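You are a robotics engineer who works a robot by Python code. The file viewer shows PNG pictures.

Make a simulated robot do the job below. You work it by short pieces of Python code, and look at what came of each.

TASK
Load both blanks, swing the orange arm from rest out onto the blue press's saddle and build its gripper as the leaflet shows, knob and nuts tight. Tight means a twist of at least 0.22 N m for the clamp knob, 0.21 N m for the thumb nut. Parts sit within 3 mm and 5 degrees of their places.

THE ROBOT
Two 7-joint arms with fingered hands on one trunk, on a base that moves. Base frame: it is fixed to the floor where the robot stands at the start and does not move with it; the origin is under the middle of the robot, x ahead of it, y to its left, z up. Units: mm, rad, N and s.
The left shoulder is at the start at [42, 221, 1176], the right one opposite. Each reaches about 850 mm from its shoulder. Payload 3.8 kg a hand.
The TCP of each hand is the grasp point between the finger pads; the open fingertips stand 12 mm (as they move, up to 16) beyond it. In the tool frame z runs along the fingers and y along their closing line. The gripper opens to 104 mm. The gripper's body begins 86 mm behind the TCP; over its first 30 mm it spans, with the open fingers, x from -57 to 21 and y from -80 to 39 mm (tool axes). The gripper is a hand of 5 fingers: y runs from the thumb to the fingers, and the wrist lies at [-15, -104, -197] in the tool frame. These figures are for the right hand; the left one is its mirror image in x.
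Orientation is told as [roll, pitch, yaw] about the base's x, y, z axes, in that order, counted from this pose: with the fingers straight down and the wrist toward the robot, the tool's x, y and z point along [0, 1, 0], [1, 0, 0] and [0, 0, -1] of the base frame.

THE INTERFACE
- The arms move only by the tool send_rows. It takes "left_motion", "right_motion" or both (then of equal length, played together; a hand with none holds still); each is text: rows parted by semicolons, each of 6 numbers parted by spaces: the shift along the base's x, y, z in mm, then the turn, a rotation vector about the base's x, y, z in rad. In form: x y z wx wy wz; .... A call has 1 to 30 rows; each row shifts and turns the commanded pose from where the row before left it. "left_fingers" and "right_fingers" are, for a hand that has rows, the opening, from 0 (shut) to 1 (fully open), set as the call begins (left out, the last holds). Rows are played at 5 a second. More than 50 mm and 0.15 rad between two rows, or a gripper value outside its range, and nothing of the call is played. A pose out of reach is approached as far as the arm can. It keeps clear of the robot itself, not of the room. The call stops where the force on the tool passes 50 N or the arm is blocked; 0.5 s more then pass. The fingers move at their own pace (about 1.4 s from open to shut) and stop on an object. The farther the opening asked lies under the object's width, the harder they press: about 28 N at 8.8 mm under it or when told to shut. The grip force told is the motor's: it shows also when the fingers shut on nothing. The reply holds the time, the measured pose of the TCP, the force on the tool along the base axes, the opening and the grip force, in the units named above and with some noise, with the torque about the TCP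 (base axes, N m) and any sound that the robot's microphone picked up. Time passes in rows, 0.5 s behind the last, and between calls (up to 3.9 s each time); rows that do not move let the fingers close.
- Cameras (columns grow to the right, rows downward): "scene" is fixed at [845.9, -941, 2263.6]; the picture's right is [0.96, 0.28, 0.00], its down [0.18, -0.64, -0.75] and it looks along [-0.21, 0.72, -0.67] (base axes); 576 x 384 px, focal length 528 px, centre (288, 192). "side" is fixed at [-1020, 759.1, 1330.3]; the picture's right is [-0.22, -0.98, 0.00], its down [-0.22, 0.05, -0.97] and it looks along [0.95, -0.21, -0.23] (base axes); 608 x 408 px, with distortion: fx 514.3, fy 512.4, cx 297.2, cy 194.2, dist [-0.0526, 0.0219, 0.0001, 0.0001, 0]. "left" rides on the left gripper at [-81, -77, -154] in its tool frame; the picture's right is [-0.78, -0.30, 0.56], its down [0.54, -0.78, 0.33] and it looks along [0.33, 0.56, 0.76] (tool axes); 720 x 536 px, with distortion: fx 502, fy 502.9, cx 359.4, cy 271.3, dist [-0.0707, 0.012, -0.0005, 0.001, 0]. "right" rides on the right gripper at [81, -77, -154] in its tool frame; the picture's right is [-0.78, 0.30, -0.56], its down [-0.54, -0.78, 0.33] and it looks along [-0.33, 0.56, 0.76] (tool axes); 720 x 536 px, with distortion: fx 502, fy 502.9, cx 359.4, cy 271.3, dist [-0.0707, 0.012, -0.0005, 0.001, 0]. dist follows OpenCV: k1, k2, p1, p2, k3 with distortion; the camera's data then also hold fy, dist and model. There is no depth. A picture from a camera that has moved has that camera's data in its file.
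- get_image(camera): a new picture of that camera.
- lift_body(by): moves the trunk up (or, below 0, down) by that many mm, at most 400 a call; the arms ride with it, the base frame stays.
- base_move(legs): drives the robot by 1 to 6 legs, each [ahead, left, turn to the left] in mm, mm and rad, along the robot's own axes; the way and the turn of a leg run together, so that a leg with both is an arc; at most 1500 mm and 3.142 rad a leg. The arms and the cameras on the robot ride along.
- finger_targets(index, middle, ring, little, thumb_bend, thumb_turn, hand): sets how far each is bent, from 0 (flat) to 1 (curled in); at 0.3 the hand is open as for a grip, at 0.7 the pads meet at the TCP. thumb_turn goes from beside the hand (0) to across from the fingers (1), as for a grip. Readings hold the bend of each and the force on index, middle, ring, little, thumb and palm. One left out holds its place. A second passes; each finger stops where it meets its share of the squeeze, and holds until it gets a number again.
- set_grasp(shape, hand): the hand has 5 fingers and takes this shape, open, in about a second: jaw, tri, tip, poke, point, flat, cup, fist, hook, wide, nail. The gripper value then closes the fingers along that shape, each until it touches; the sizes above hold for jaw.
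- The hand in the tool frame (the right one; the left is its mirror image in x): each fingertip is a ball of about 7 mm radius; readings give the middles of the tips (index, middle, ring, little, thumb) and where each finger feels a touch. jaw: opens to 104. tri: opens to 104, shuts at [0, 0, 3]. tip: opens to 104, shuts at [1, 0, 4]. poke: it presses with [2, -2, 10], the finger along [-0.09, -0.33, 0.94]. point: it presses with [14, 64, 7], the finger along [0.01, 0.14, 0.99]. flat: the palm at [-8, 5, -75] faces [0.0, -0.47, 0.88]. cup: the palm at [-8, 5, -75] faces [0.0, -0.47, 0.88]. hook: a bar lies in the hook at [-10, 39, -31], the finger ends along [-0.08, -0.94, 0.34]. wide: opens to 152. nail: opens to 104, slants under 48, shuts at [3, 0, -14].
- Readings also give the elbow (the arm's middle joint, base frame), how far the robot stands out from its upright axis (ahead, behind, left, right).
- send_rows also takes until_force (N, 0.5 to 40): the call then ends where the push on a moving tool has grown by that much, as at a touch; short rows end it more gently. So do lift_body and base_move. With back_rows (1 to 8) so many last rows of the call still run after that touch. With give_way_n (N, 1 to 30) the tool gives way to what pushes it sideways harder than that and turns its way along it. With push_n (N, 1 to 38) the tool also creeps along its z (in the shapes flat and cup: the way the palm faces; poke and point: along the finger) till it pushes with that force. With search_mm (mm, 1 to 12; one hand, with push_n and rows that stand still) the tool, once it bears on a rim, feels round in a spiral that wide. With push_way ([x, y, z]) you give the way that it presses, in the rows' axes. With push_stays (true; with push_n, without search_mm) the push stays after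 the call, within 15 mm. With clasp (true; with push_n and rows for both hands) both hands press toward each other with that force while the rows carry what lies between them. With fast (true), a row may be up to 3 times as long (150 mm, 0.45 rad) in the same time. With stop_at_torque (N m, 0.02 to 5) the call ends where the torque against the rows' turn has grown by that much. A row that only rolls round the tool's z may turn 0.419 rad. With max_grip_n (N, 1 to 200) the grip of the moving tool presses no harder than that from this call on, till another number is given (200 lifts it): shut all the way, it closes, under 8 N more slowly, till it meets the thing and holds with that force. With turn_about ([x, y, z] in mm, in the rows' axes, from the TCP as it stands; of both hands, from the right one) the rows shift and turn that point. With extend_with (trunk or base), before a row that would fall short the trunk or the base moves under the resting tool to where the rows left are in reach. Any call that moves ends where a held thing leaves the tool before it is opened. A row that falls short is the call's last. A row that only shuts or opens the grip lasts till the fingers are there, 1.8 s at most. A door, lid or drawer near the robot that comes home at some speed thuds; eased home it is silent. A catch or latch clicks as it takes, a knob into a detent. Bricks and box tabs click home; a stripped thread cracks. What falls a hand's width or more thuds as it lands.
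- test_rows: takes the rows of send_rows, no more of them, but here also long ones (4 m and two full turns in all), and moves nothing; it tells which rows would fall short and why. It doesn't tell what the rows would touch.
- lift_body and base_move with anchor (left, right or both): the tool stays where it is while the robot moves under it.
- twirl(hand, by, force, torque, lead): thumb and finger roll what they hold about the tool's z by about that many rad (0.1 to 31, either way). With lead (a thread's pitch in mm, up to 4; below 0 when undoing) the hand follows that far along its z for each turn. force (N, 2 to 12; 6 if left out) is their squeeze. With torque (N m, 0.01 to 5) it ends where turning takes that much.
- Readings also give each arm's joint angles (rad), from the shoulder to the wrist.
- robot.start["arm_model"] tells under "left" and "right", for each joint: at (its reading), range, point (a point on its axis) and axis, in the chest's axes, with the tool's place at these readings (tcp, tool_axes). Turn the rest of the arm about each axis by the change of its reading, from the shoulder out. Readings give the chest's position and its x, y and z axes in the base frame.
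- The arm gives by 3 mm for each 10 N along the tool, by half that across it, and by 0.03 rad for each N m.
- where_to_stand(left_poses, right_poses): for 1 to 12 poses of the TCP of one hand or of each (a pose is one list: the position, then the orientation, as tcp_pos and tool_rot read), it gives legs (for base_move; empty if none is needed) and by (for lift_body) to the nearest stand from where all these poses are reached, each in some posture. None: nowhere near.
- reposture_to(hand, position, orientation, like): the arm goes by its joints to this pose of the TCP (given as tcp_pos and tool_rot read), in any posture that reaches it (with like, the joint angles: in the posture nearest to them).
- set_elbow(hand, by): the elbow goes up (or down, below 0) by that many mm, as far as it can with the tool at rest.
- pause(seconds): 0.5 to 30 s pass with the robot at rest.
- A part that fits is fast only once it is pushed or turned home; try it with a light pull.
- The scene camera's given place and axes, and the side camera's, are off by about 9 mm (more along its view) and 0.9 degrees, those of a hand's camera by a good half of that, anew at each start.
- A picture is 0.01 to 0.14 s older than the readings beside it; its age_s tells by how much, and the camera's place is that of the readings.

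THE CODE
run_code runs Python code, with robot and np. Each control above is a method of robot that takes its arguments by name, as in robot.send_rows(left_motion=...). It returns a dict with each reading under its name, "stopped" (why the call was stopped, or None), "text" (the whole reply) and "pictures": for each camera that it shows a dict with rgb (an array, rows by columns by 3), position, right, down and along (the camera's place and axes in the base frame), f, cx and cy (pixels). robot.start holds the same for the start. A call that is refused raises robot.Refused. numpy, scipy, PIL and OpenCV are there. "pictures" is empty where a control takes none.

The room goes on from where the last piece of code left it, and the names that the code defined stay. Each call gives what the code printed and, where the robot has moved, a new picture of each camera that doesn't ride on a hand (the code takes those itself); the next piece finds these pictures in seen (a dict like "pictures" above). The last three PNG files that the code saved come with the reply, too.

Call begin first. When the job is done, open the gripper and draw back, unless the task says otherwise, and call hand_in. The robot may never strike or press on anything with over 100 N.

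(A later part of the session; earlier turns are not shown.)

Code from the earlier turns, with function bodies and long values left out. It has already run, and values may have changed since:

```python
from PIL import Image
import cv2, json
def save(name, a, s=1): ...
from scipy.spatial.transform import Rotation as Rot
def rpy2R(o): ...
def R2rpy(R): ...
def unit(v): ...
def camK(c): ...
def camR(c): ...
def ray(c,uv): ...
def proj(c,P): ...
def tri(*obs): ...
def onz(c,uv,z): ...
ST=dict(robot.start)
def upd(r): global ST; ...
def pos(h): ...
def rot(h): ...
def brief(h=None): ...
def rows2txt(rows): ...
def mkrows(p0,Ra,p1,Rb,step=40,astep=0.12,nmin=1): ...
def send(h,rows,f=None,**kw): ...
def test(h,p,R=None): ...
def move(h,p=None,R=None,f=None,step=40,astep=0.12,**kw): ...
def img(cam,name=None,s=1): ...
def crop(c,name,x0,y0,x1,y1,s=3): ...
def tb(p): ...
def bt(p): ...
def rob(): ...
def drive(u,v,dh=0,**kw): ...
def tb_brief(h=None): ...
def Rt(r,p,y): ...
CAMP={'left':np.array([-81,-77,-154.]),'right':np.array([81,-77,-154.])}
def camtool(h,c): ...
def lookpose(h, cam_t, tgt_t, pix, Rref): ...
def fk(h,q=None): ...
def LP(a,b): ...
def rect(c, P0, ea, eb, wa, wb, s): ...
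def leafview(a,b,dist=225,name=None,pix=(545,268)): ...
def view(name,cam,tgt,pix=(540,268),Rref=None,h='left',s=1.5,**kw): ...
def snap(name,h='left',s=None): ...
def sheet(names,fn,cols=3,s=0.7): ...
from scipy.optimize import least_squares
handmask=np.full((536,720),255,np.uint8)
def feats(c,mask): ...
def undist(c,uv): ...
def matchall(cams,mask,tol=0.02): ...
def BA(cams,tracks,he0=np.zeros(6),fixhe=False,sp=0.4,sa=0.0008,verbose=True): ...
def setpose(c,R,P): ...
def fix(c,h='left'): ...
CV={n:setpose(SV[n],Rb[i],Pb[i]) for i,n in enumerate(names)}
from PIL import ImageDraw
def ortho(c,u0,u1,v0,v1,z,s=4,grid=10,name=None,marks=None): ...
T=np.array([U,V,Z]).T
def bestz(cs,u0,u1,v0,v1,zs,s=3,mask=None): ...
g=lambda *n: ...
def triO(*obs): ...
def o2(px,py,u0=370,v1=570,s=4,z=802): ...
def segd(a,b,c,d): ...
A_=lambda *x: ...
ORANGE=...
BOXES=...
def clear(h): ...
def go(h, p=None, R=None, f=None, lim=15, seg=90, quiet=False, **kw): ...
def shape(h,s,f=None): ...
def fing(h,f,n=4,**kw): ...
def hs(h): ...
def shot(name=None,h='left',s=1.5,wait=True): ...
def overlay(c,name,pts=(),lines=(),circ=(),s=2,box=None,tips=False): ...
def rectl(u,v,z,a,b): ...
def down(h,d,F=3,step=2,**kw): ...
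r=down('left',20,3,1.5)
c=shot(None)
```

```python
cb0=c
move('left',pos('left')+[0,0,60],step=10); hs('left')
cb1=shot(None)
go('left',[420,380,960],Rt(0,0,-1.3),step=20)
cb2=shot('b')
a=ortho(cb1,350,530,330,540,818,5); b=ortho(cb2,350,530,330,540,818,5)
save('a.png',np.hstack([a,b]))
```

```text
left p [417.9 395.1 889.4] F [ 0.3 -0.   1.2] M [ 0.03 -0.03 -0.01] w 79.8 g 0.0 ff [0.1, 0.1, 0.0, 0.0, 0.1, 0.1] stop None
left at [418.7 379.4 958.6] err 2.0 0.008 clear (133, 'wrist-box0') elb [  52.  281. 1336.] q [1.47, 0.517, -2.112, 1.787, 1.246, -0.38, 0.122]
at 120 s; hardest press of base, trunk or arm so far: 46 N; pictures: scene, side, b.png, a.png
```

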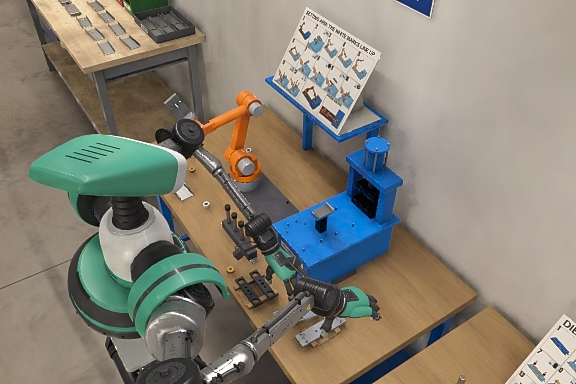

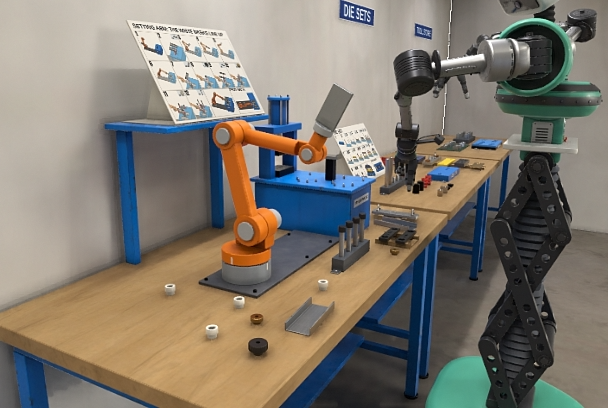

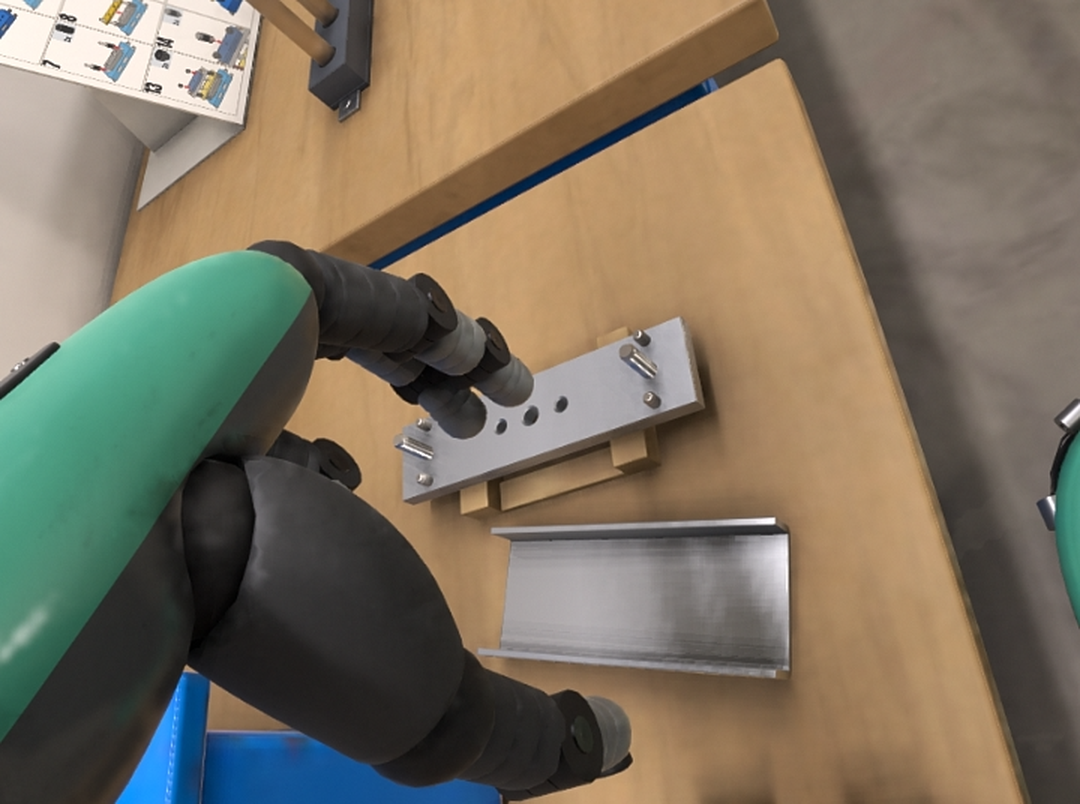

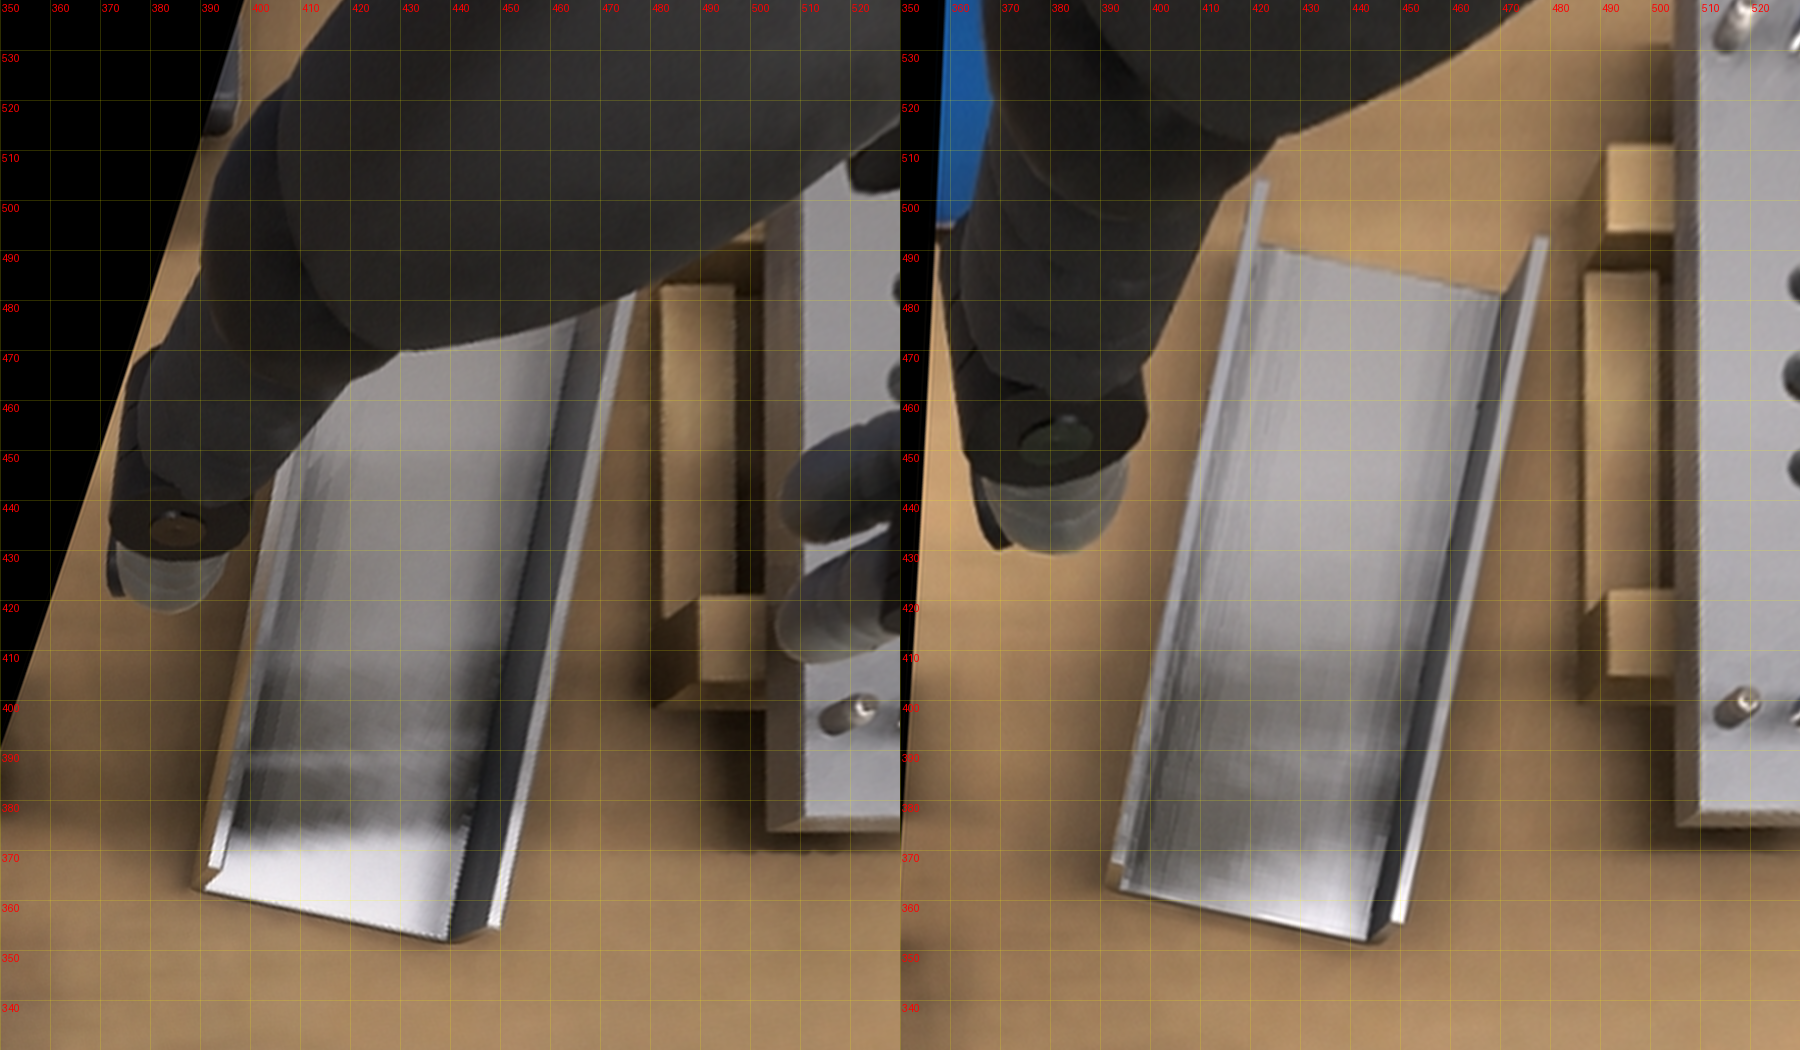

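```python
def rectr(u,v,z,a,b,ang):
    c_,s_=np.cos(ang),np.sin(ang); return [(u+x*c_-y*s_,v+x*s_+y*c_,z) for x,y in [(-a,-b),(a,-b),(a,b),(-a,b),(-a,-b)]]
an=np.radians(-11.95); gp=np.array([435.8,429.4])-20*np.array([-np.sin(an),np.cos(an)])
go('left',[*gp,900],Rt(0,0,-np.pi/2+an),step=20)
go('left',[*gp,845],step=15)
r=down('left',18,3,3)
c=shot(None)
overlay(c,'a.png',lines=[rectr(435.8,429.4,818,29.9,69.8,an)],tips=True,s=1.5); print(clear('left'))
```

```text
left at [431.  408.9 898.8] err 1.6 0.010 clear (48, 'wrist-box0') elb [  97.  273. 1260.] q [1.168, 0.356, -1.843, 1.278, 1.99, -0.693, -1.208]
left at [434.8 409.6 846. ] err 3.3 0.003 clear (11, 'wrist-box0') elb [ 132.  261. 1226.] q [1.033, 0.251, -1.806, 1.045, 2.033, -0.698, -1.375]
left p [432.8 410.4 828.6] F [ 0.4 -0.  -0.4] M [-0.03  0.02  0.01] w 79.8 g 0.2 ff [0.0, 0.0, 0.0, 0.0, 0.0, 0.0] stop None
(5, 'wrist-box0')
at 126 s; hardest press of base, trunk or arm so far: 46 N; pictures: scene, side, a.png
```

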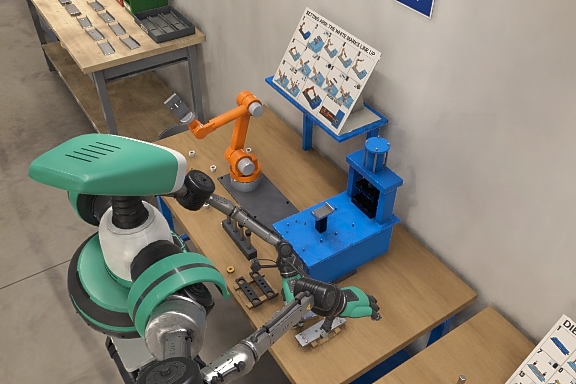

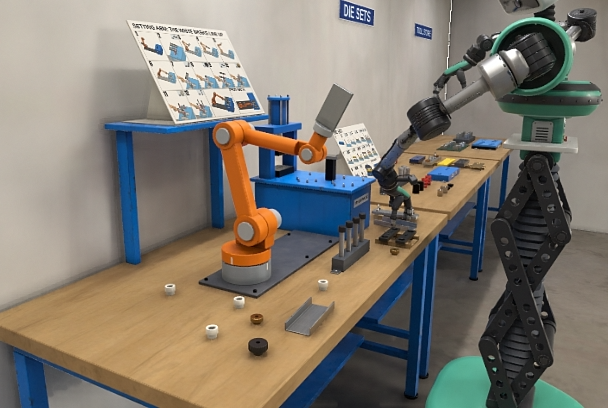

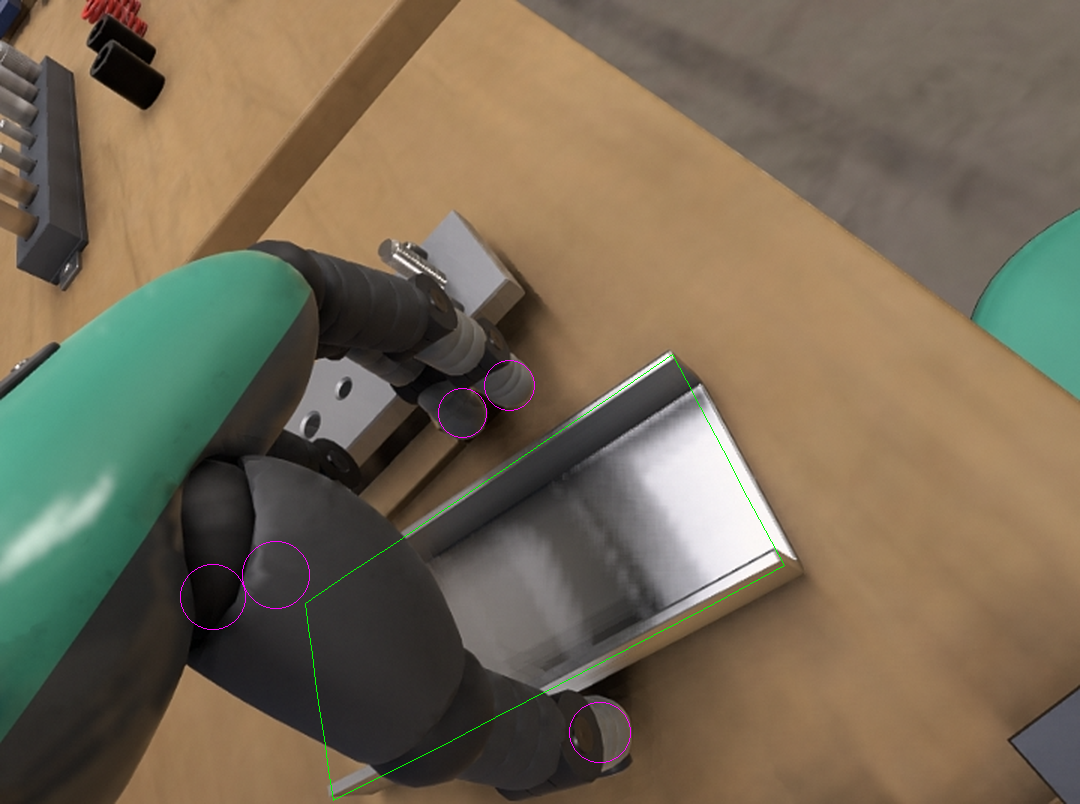

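```python
gp=np.array([435.8,429.4])-25*np.array([-np.sin(an),np.cos(an)])
go('left',[*gp,826],step=5)
r=down('left',20,2,1.5); print(ST.get('left_touch'),ST['left_fingertips'])
if r['stopped'] and pos('left')[2]<814:
    move('left',pos('left')+[0,0,3.5]); hs('left')
    fing('left',0.45,6,max_grip_n=20); hs('left'); print(ST['left_fingertips'],ST.get('left_touch'))
c=shot('a')
```

```text
left at [430.4 405.4 826.5] err 0.7 0.000 clear (11, 'wrist-box0') elb [ 135.  257. 1213.] q [0.984, 0.237, -1.789, 0.995, 2.028, -0.693, -1.424]
left p [431.2 404.3 812.8] F [ 0.3 -0.7  0.8] M [-0.01 -0.02  0.02] w 79.4 g 0.1 ff [0.0, 0.7, 0.1, 0.1, 0.2, 0.1] stop stopped in row 12 (left hand): the force on the tool changed by as much as was asked; the commanded pose now lies on the row's line, as far along as the tool got
[None, [12.0, 47.0, 12.0], None, None, None] [[-7.6, 46.9, 5.5], [9.4, 45.4, 4.3], [24.9, -6.9, -54.7], [36.7, -7.0, -60.7], [-1.3, -46.9, 3.3]]
left p [429.4 406.1 814.7] F [ 0.3 -0.  -0.3] M [ 0.01 -0.02  0.  ] w 80.3 g 0.2 ff [0.0, 0.0, 0.1, 0.0, 0.1, 0.0] stop None
left p [429.5 406.  814.7] F [0.3 0.1 0.3] M [0.04 0.   0.04] w 51.5 g 15.2 ff [6.7, 9.0, 0.1, 0.0, 15.4, 0.0] stop None
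[[-7.8, 35.3, 4.2], [8.0, 34.8, 4.0], [25.0, -6.2, -65.3], [36.8, -5.6, -70.1], [-0.7, -33.1, 3.2]] [[-8.0, 30.8, 4.6], [8.0, 30.9, 4.3], None, None, [-0.8, -28.9, 2.4]]
at 133 s; hardest press of base, trunk or arm so far: 46 N; pictures: scene, side, a.png
```

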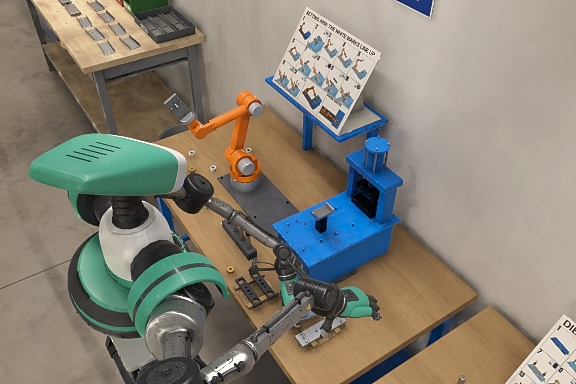

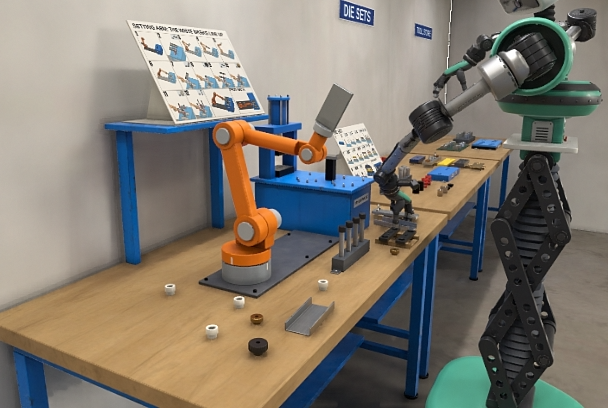

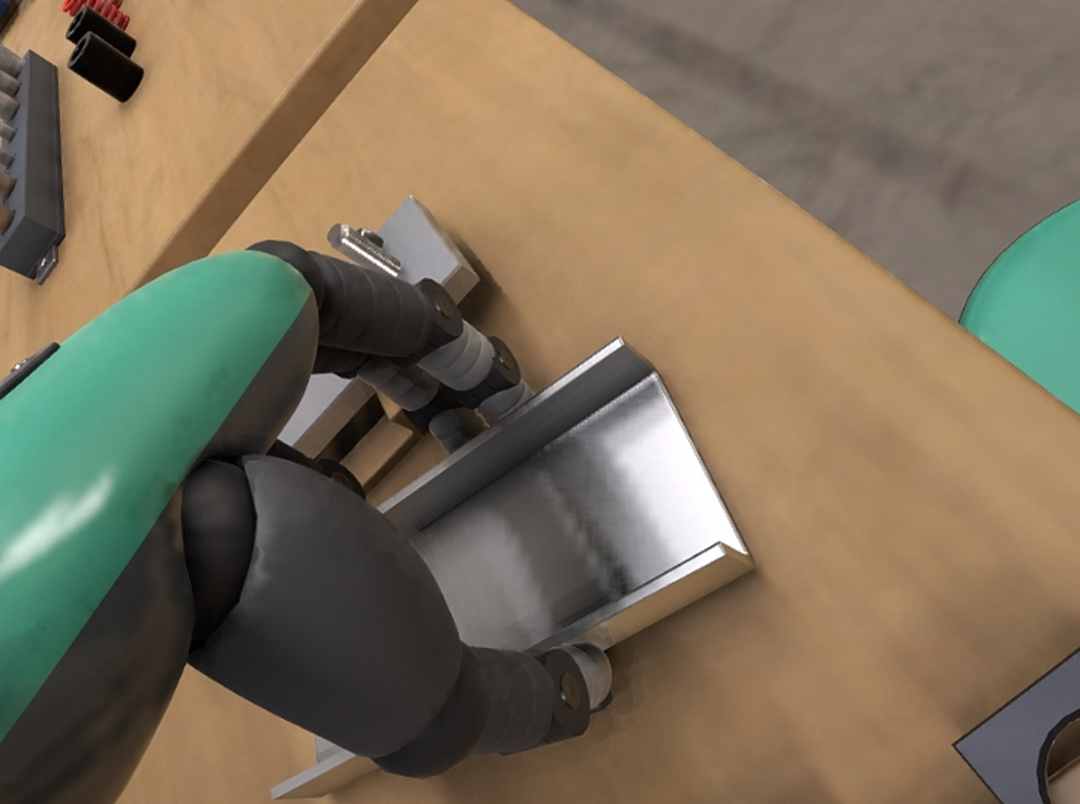

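```python
cg0=c
move('left',pos('left')+bt([0,-5,25]),step=6); c=shot(None); hs('left'); print(ST['left_fingertips'])
save('a.png',np.hstack([cg0['rgb'][180:,150:560],c['rgb'][180:,150:560]]),2)
```

```text
left p [429.3 397.6 840.2] F [-0.7 -0.1 -2.1] M [-0.07  0.03  0.01] w 51.8 g 16.1 ff [7.5, 9.0, 0.0, 0.0, 16.5, 0.1] stop None
[[-8.6, 34.9, 4.1], [9.2, 35.6, 3.8], [25.4, -4.6, -64.8], [36.8, -5.6, -70.1], [-0.7, -33.1, 3.2]]
at 135 s; hardest press of base, trunk or arm so far: 46 N; pictures: scene, side, a.png
```

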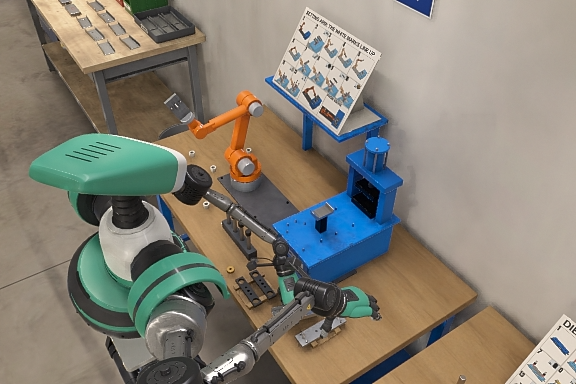

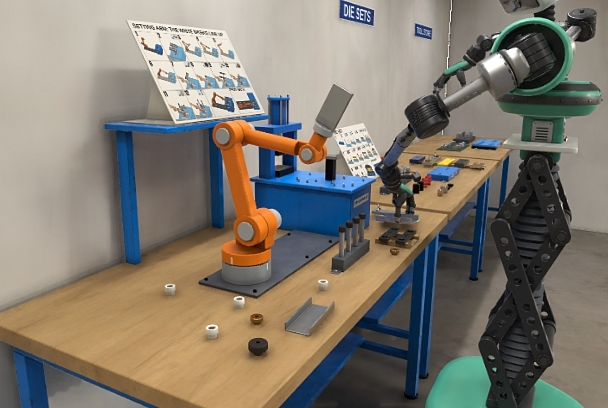

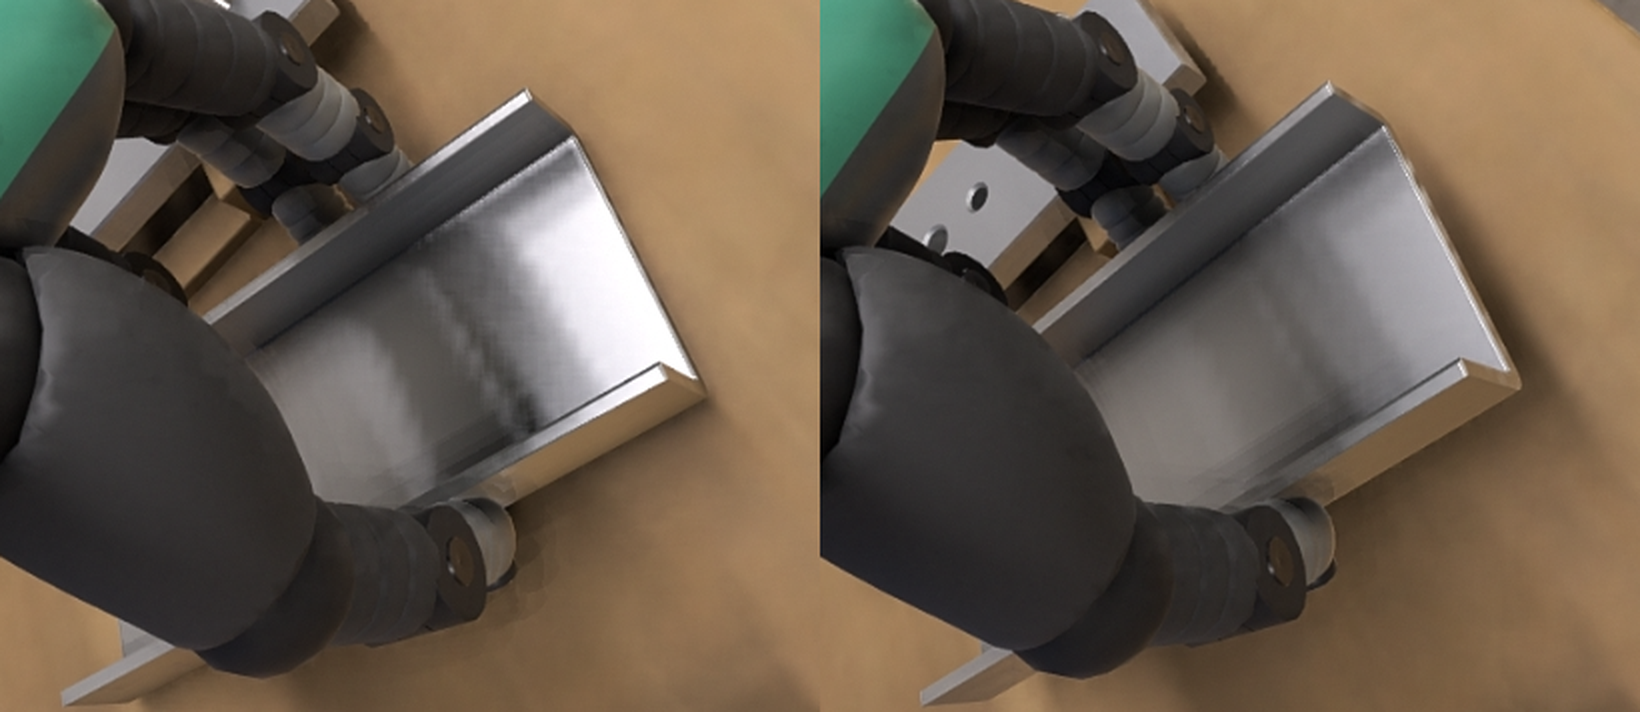

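```python
fing('left',0.35,3,max_grip_n=26); hs('left')
from scipy.ndimage import map_coordinates, gaussian_filter
# poses are (R,t) in the TABLE frame
def mkpose(u,v,z,yaw=0): return Rot.from_euler('z',yaw).as_matrix(),np.array([u,v,z],float)
def toolpose(c=None,h='left'):
    return (T.T@(rot(h) if c is None else c['R']), tb(pos(h) if c is None else c['tcp']))
def campose(c): return T.T@camR(c), tb(c['position'])
def mul(a,b): return a[0]@b[0], a[0]@b[1]+a[1]
def inv(a): return a[0].T,-a[0].T@a[1]
def app(a,P): return np.array(P,float)@a[0].T+a[1]
def pert(a,x): return Rot.from_rotvec(x[3:]).as_matrix()@a[0],a[1]+x[:3]
def pstr(a): return 'pos %s rpy(deg) %s'%(a[1].round(2),Rot.from_matrix(a[0]).as_euler('xyz',degrees=True).round(2))
def pnp(c,P,uv,pose0,sig=(50,50,50,1,1,1)):
    f=lambda x:np.r_[(proj(c,bt(app(pert(pose0,x),P)))-np.array(uv)).ravel(),x/np.array(sig)]
    r=least_squares(f,np.zeros(6),x_scale=[1,1,1,.01,.01,.01]); return pert(pose0,r.x),r.fun[:-6].round(1)
def seg(a,b,n=None,trim=0.06):
    a=np.array(a,float);b=np.array(b,float); n=n or max(3,int(np.linalg.norm(b-a)/2))
    t=np.linspace(trim,1-trim,n)[:,None]; return np.hstack([a+(b-a)*t,np.tile(unit(b-a),(n,1))])
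def circ(p,r,n=24,a0=0,a1=2*np.pi):
    t=np.linspace(a0,a1,n,endpoint=False); return np.c_[p[0]+r*np.cos(t),p[1]+r*np.sin(t),0*t+p[2],-np.sin(t),np.cos(t),0*t]
def edgefit(cs,M,pose0,sig=(5,5,5,.1,.1,.1),rng=(6,4,2.5,2,1.5),masks=None,minG=2.5,verbose=True):
    cs=cs if isinstance(cs,list) else [cs]
    G=[gaussian_filter(c['rgb'].astype('f4'),(0.6,0.6,0)) for c in cs]; x=np.zeros(6)
    for R_ in rng:
        po=pert(pose0,x); obs=[]
        for k,(c,g_) in enumerate(zip(cs,G)):
            P=app(po,M[:,:3]); p=proj(c,bt(P)); t=proj(c,bt(P+0.1*M[:,3:]@po[0].T))-p; t/=np.linalg.norm(t,axis=1,keepdims=True); n=np.c_[-t[:,1],t[:,0]]
            s=np.arange(-R_-0.5,R_+0.51,0.25); Q=p[:,None,:]+n[:,None,:]*s[None,:,None]
            I=np.stack([sum(map_coordinates(g_[...,ch],[Q[...,1]+d*t[:,1:2],Q[...,0]+d*t[:,0:1]],order=1,mode='nearest') for d in(-1,0,1))/3 for ch in range(3)],-1)
            D=np.linalg.norm(I[:,4:]-I[:,:-4],axis=-1)/1.73; ss=s[2:-2]
            W=D*np.exp(-0.5*(ss/(R_*1.0))**2); loc=np.zeros_like(D,bool); loc[:,1:-1]=(D[:,1:-1]>=D[:,:-2])&(D[:,1:-1]>=D[:,2:])
            j=np.argmax(W*loc,1); ii=np.arange(len(j)); ok=loc[ii,j]&(D[ii,j]>minG)&(p[:,0]>3)&(p[:,1]>3)&(p[:,0]<g_.shape[1]-4)&(p[:,1]<g_.shape[0]-4)
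            if masks is not None and masks[k] is not None:
                ok&=masks[k][np.clip(p[:,1].astype(int),0,g_.shape[0]-1),np.clip(p[:,0].astype(int),0,g_.shape[1]-1)]>0
            obs.append((c,M[ok,:3],(p+n*ss[j][:,None])[ok],n[ok]))
        def f(x):
            po=pert(pose0,x); r=np.concatenate([((proj(c,bt(app(po,P)))-q)*n).sum(1) for c,P,q,n in obs if len(P)])/0.5
            return np.r_[np.sign(r)*np.sqrt(np.log1p(r*r)),x/np.array(sig)]
        x=least_squares(f,x,x_scale=[1,1,1,.01,.01,.01]).x
    po=pert(pose0,x); r=np.concatenate([((proj(c,bt(app(po,P)))-q)*n).sum(1) for c,P,q,n in obs if len(P)])
    if verbose: print('fit',pstr(po),'n',len(r),'/',len(M)*len(cs),'med %.2f'%np.median(np.abs(r)))
    return po
def drawm(c,items,name=None,s=2.5,box=None):
    im=Image.fromarray(c['rgb']).resize((int(c['rgb'].shape[1]*s),int(c['rgb'].shape[0]*s)),Image.LANCZOS); d=ImageDraw.Draw(im)
    cols=[(0,255,0),(255,0,0),(255,0,255),(0,255,255)]
    for k,(M,po) in enumerate(items):
        for x,y in (proj(c,bt(app(po,M[:,:3])))+0.5)*s-0.5: d.ellipse([x-1,y-1,x+1,y+1],fill=cols[k%4])
    if box: im=im.crop([int(b*s) for b in box])
    if name: im.save(name)
    return np.array(im)
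BL,BW,BH=69.75,29.85,17.5
def blankM(side=-1):
    m=[]
    for y in (BW,BW-2.5,-BW,-BW+2.5): m.append(seg((-BL,y,BH),(BL,y,BH),40))
    m+= [seg((-BL,side*BW,0),(BL,side*BW,0),40),seg((-BL,-side*(BW-2.5),2.5),(BL,-side*(BW-2.5),2.5),40),seg((BL,-BW+2.5,2.5),(BL,BW-2.5,2.5),25),seg((-BL,-BW+2.5,2.5),(-BL,BW-2.5,2.5),25),seg((BL,side*BW,0),(BL,side*BW,BH),6),seg((BL,-side*BW,0),(BL,-side*BW,BH),6)]
    return np.vstack(m)
trimask=np.full((536,720),255,np.uint8)
cv2.fillPoly(trimask,[np.array([[0,215],[160,150],[210,155],[305,190],[356,255],[320,300],[255,335],[312,425],[400,425],[415,470],[300,520],[250,522],[125,445],[90,536],[0,536]])],0)
c=shot(None)
p0=mkpose(435,423,826,-np.pi/2+an)
po,e=pnp(c,[(BL,BW,BH),(BL,-BW,BH),(BL,-BW,0),(-BL,-BW,BH),(BL,BW-2.5,2.5)],[(404,220.3),(471.7,367.7),(500.2,373.7),(201.2,532.7),(430.7,243.2)],p0); print(pstr(po),e)
po=edgefit(c,blankM(),po,masks=[trimask],rng=(3,2,1.5))
drawm(c,[(blankM(),po)],'a.png',box=(150,180,560,536),s=3)
INH=mul(inv(toolpose(c)),po)
```

```text
left p [429.4 397.5 840.1] F [ 0.6 -0.2 -3. ] M [-0.03  0.02 -0.02] w 48.5 g 25.9 ff [12.3, 13.4, 0.0, 0.0, 25.7, 0.0] stop None
pos [435.6  422.81 822.35] rpy(deg) [  -1.84   -6.42 -101.54] [ 0.5  1.4  0.4 -1.4 -0.7  1.9  0.2  0.1 -0.5 -2. ]
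fit pos [434.94 422.67 822.08] rpy(deg) [  -2.22   -5.89 -100.96] n 98 / 302 med 0.26
at 136 s; hardest press of base, trunk or arm so far: 46 N; pictures: scene, side, a.png
```

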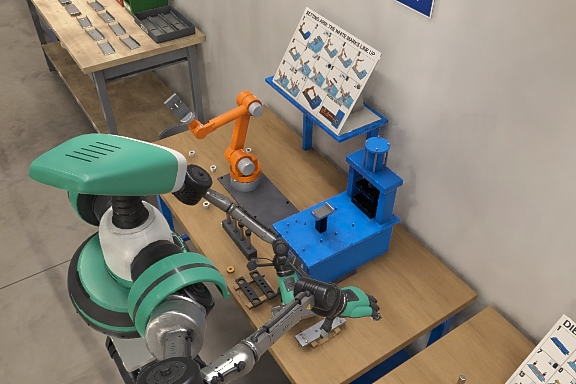

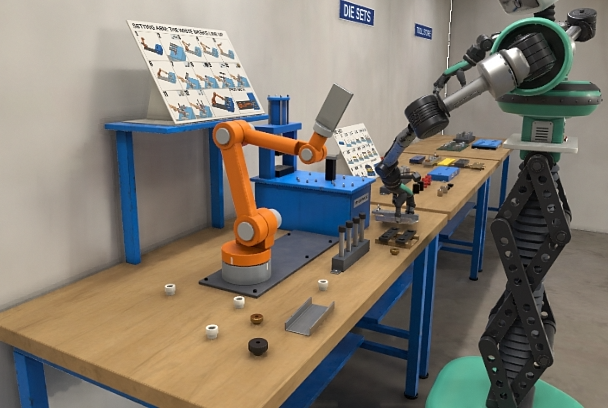

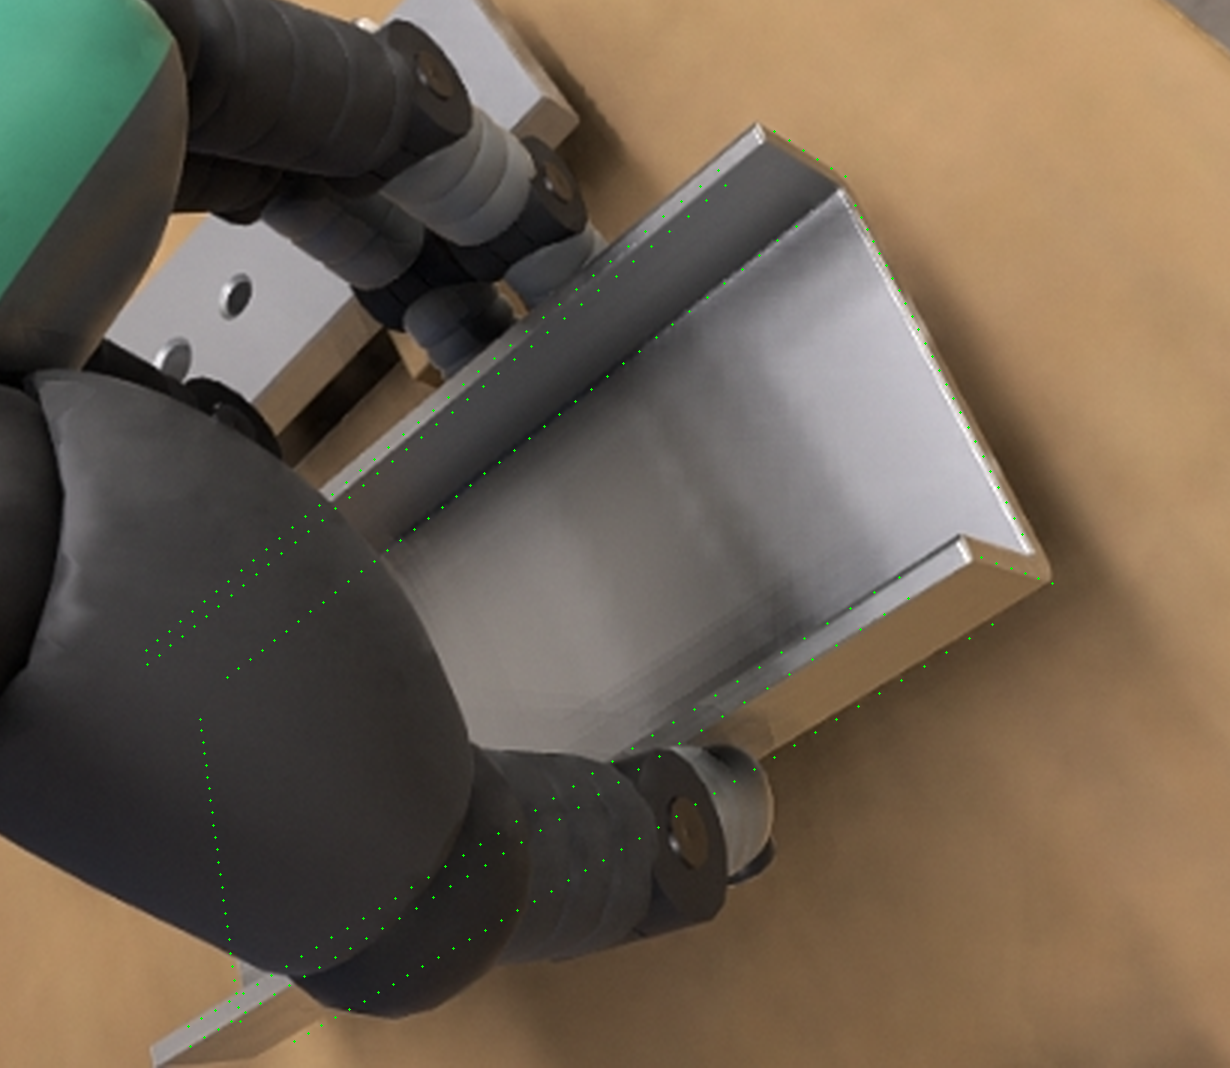

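```python
def goobj(h,objpose,inh,**kw):
    tp=mul(objpose,inv(inh)); return go(h,tp[1],T@tp[0],**kw)
go('left',[430,380,900],step=20)
go('left',[430,380,1040],step=25)
go('left',[470,420,1060],Rt(0,0,0),step=30,astep=0.1)
drive(345,70)
tb_brief('left'); print(clear('left'))
INH=(Rot.from_euler('x',1.2,degrees=True).as_matrix(),np.zeros(3)); INH=mul(mul(inv(toolpose(c)),po),INH)
goobj('left',mkpose(420,688,1020),INH,step=25)
c=shot('b')
po=edgefit(c,blankM(),mul(toolpose(c),INH),masks=[trimask],rng=(4,3,2,1.5))
overlay(c,'b.png',circ=[((216.3,v,973),4) for v in (538.4,571,671.8,704.4)]+[((u,v,973),4) for u in (242.2,337.8) for v in (518.7,590.3,652.3,723.9)],lines=[app(po,rectl(0,0,BH,BL,BW))]);
```

```text
left at [429.7 380.9 900.2] err 0.9 0.002 clear (65, 'wrist-box0') elb [  84.  270. 1260.] q [1.162, 0.407, -1.869, 1.401, 1.902, -0.637, -1.11]
left at [ 430.9  380.5 1039. ] err 1.4 0.000 clear (173, 'wrist-box1') elb [  49.  278. 1339.] q [1.454, 0.538, -1.836, 1.721, 1.913, -0.757, -0.848]
left at [ 469.8  418.3 1059.9] err 1.7 0.004 clear (238, 'wrist-box0') elb [ 131.  305. 1323.] q [1.408, 0.237, -1.775, 1.838, 0.702, -1.457, 1.728]
drive (array([346.076,  76.61 ]), np.float64(0.011661331148775655)) None
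left p [ 414.739  484.881 1058.9  ] F [-0.328  0.377 -2.5  ] M [-0.001 -0.12   0.   ] w 47.1 g 25.7 elb [  81.515  365.494 1327.6  ] q [1.408, 0.239, -1.775, 1.838, 0.7, -1.457, 1.726] stop None
(194, 'wrist-box1')
left at [ 446.9  688.4 1033.4] err 2.5 0.001 clear (127, 'wrist-box1') elb [ 233.  341. 1302.] q [1.285, -0.291, -1.593, 0.522, 0.747, -1.021, 1.016]
fit pos [ 420.53  689.96 1017.08] rpy(deg) [-0.53 -0.09  0.33] n 122 / 302 med 0.41
at 153 s; hardest press of base, trunk or arm so far: 46 N; pictures: scene, side, b.png
```

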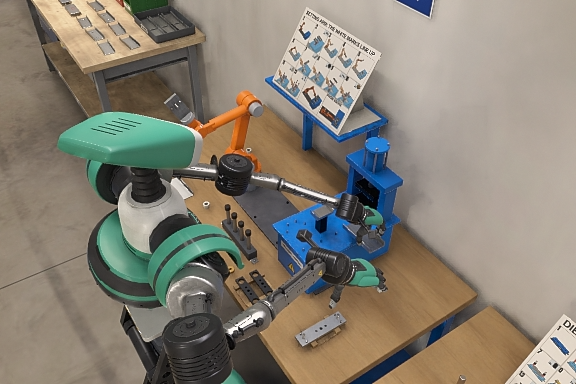

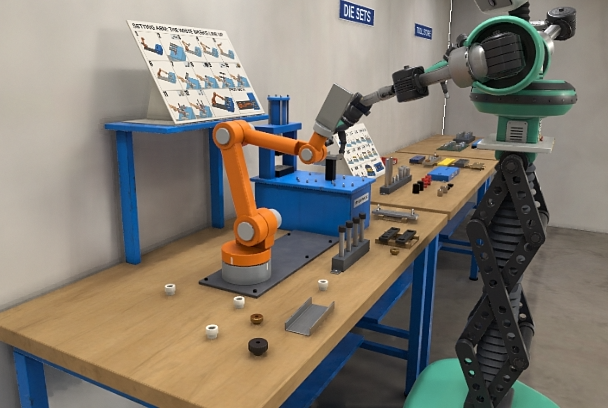

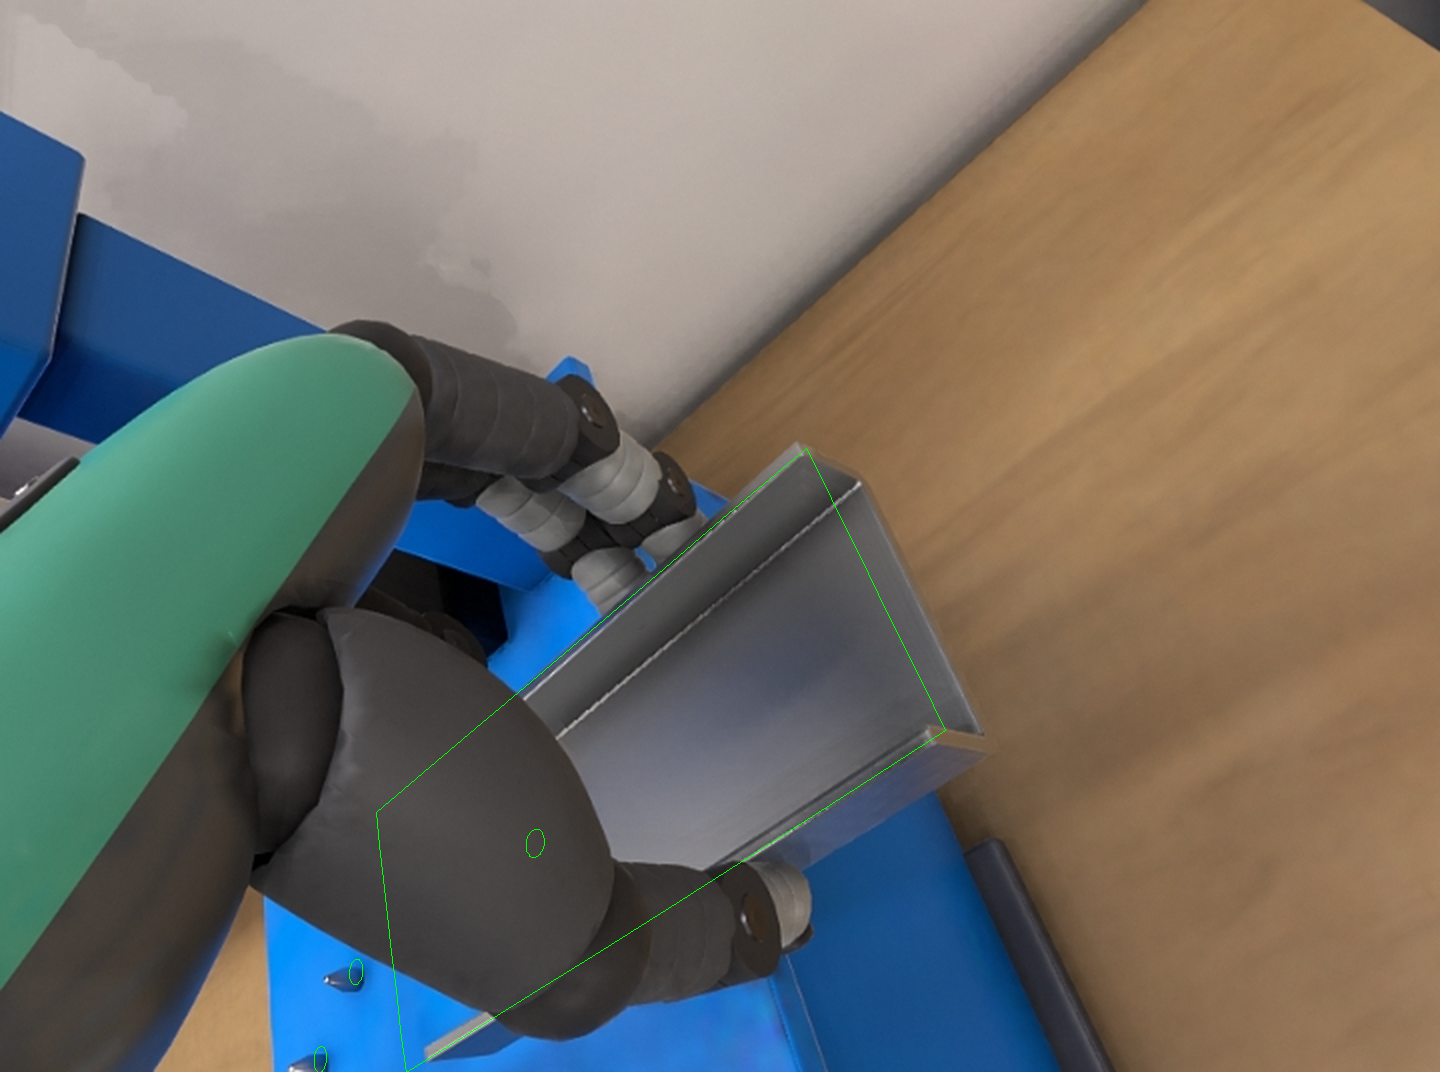

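```python
po,e=pnp(c,[(BL,BW,BH),(BL,-BW,BH),(BL,-BW,0.5),(-BL,-BW,BH),(BL,BW-2.5,2.5)],np.array([(799,443),(931,742),(990,745),(428,1060),(856,483)])/2-0.25,po); print(pstr(po),e)
po=edgefit(c,blankM(),po,masks=[trimask],rng=(2,1.5))
INH=mul(inv(toolpose(c)),po)
# pin tips from the survey
def tipfind(c,P,w=7):
    x,y=proj(c,bt(P))[0]; x0,y0=int(round(x))-w,int(round(y))-w
    g=c['rgb'][y0:y0+2*w+1,x0:x0+2*w+1,0].astype(float); g=np.clip(g-0.6*g.max(),0,None); yy,xx=np.mgrid[:2*w+1,:2*w+1]
    return x0+(g*xx).sum()/g.sum(),y0+(g*yy).sum()/g.sum()
PINS=[(216.3,v) for v in (538.4,571,671.8,704.4)]+[(u,v) for u in (242.2,337.8) for v in (518.7,590.3,652.3,723.9)]
for p in PINS:
    obs=[]
    for n in ('v2','v3','c8','c9','c6','c7','c5','c4'):
        cc=CV[n]; x,y=proj(cc,bt((*p,985)))[0]
        if 10<x<710 and 10<y<526 and handmask[int(y),int(x)]:
            q=tipfind(cc,(*p,985),5); px=cc['rgb'][int(q[1]),int(q[0])-4]
            if int(px[2])-int(px[0])>60: obs.append((cc,q))
    if len(obs)>1:
        P,e=tri(*obs); print(p,tb(P),e)
overlay(c,'b.png',pts=[(*p,986) for p in PINS],circ=[((*p,973),4) for p in PINS],lines=[rectl(292.9,690,973,109.4,194.5)],s=3,box=(100,300,520,536));
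```

```text
pos [ 421.24  690.93 1015.27] rpy(deg) [-0.19 -3.9  -1.09] [ 0.   1.   0.4 -2.3  0.2  2.9  0.2 -0.3 -0.9 -1.3]
fit pos [ 421.04  691.17 1014.07] rpy(deg) [-0.36 -3.78 -1.15] n 114 / 302 med 0.19
(216.3, 538.4) [217.073 537.496 984.32 ] [0.2, 0.2, 0.1, 0.1]
(216.3, 571) [217.148 569.529 984.375] [0.2, 0.3, 0.0, 0.1, 0.3]
(216.3, 671.8) [216.895 670.271 983.161] [0.4, 0.8, 0.2, 0.7, 1.8]
(216.3, 704.4) [216.336 705.061 980.862] [0.2, 1.5, 1.0, 0.4, 1.8]
(242.2, 518.7) [242.785 517.825 984.915] [0.0, 0.1, 0.0, 0.1, 0.1]
(242.2, 590.3) [242.662 588.835 984.858] [0.1, 0.1, 0.2, 0.1, 0.1]
(242.2, 652.3) [242.562 649.871 984.801] [0.1, 0.1, 0.1, 0.0]
(242.2, 723.9) [242.573 721.304 984.748] [0.2, 0.1, 0.1]
(337.8, 518.7) [337.752 517.963 984.818] [0.1, 0.1, 0.1, 0.1, 0.1, 0.2, 0.2]
(337.8, 590.3) [337.631 589.209 984.512] [0.1, 0.0, 0.0, 0.1, 0.1, 0.2, 0.0]
(337.8, 652.3) [337.636 650.322 984.422] [0.2, 0.1, 0.3, 0.1, 0.2, 0.5]
(337.8, 723.9) [337.497 721.596 984.256] [0.1, 0.1, 0.3, 0.3, 0.1]
at 153 s; hardest press of base, trunk or arm so far: 46 N; pictures: b.png
```

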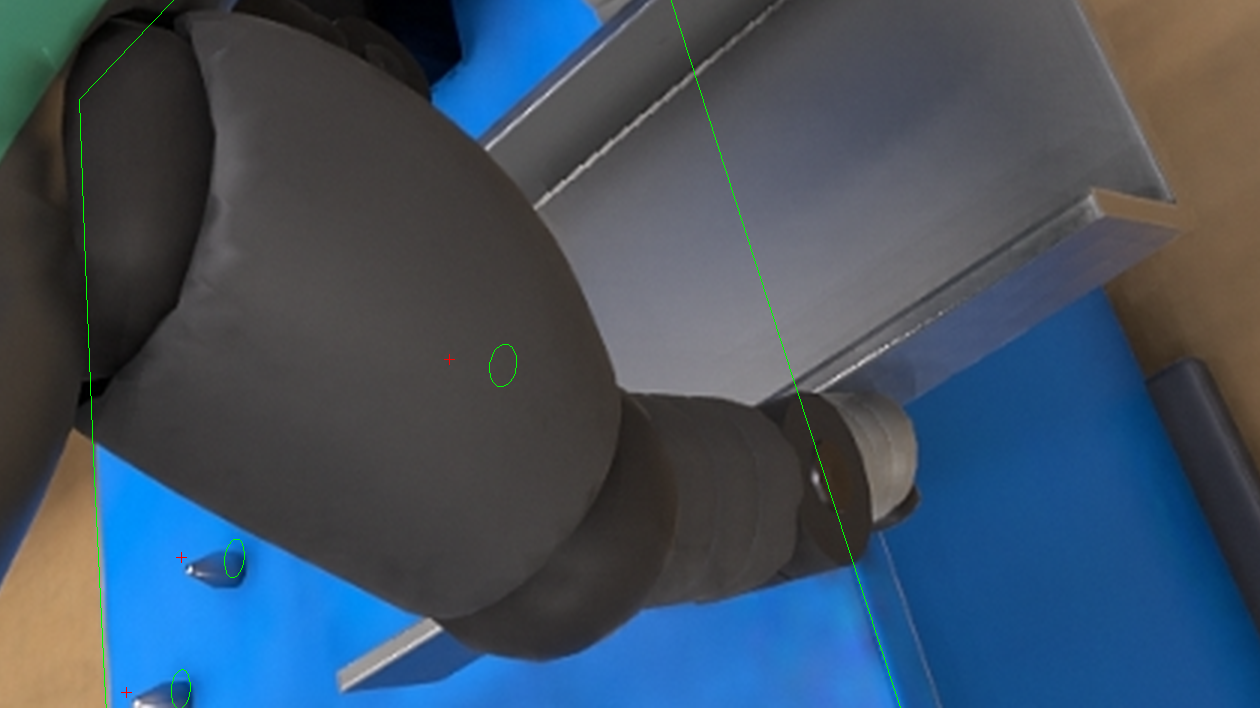

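```python
PINS=[(217.0,v) for v in (537.5,569.5,669.8,701.8)]+[(u,v) for u in (242.6,337.7) for v in (517.9,589.0,650.1,721.4)]
goobj('left',mkpose(400,685.8,1005),INH,step=15)
goobj('left',mkpose(342,685.8,992),INH,step=15)
c=shot(None)
po=edgefit(c,blankM(),mul(toolpose(c),INH),masks=[trimask],rng=(3,2,1.5))
overlay(c,'b.png',pts=[(*p,984.7) for p in PINS],lines=[app(po,rectl(0,0,BH,BL,BW))],s=3,box=(100,180,560,536)); hs('left')
```

```text
left at [ 427.9  684.3 1024.3] err 2.1 0.005 clear (115, 'wrist-box1') elb [ 225.  342. 1300.] q [1.272, -0.258, -1.627, 0.579, 0.705, -1.075, 1.051]
left at [ 369.2  681.9 1009.8] err 1.8 0.004 clear (64, 'wrist-box1') elb [ 152.  358. 1286.] q [1.257, -0.002, -1.63, 0.897, 0.653, -1.112, 1.124]
fit pos [344.12 684.57 990.71] rpy(deg) [ 0.18 -2.12  0.74] n 124 / 302 med 0.23
left p [ 369.3  682.4 1009.4] F [ 0.7  0.9 -2.9] M [ 0.03 -0.05  0.02] w 47.2 g 26.5 ff [12.0, 14.7, 0.0, 0.0, 26.7, 0.0] stop None
at 156 s; hardest press of base, trunk or arm so far: 46 N; pictures: scene, side, b.png
```

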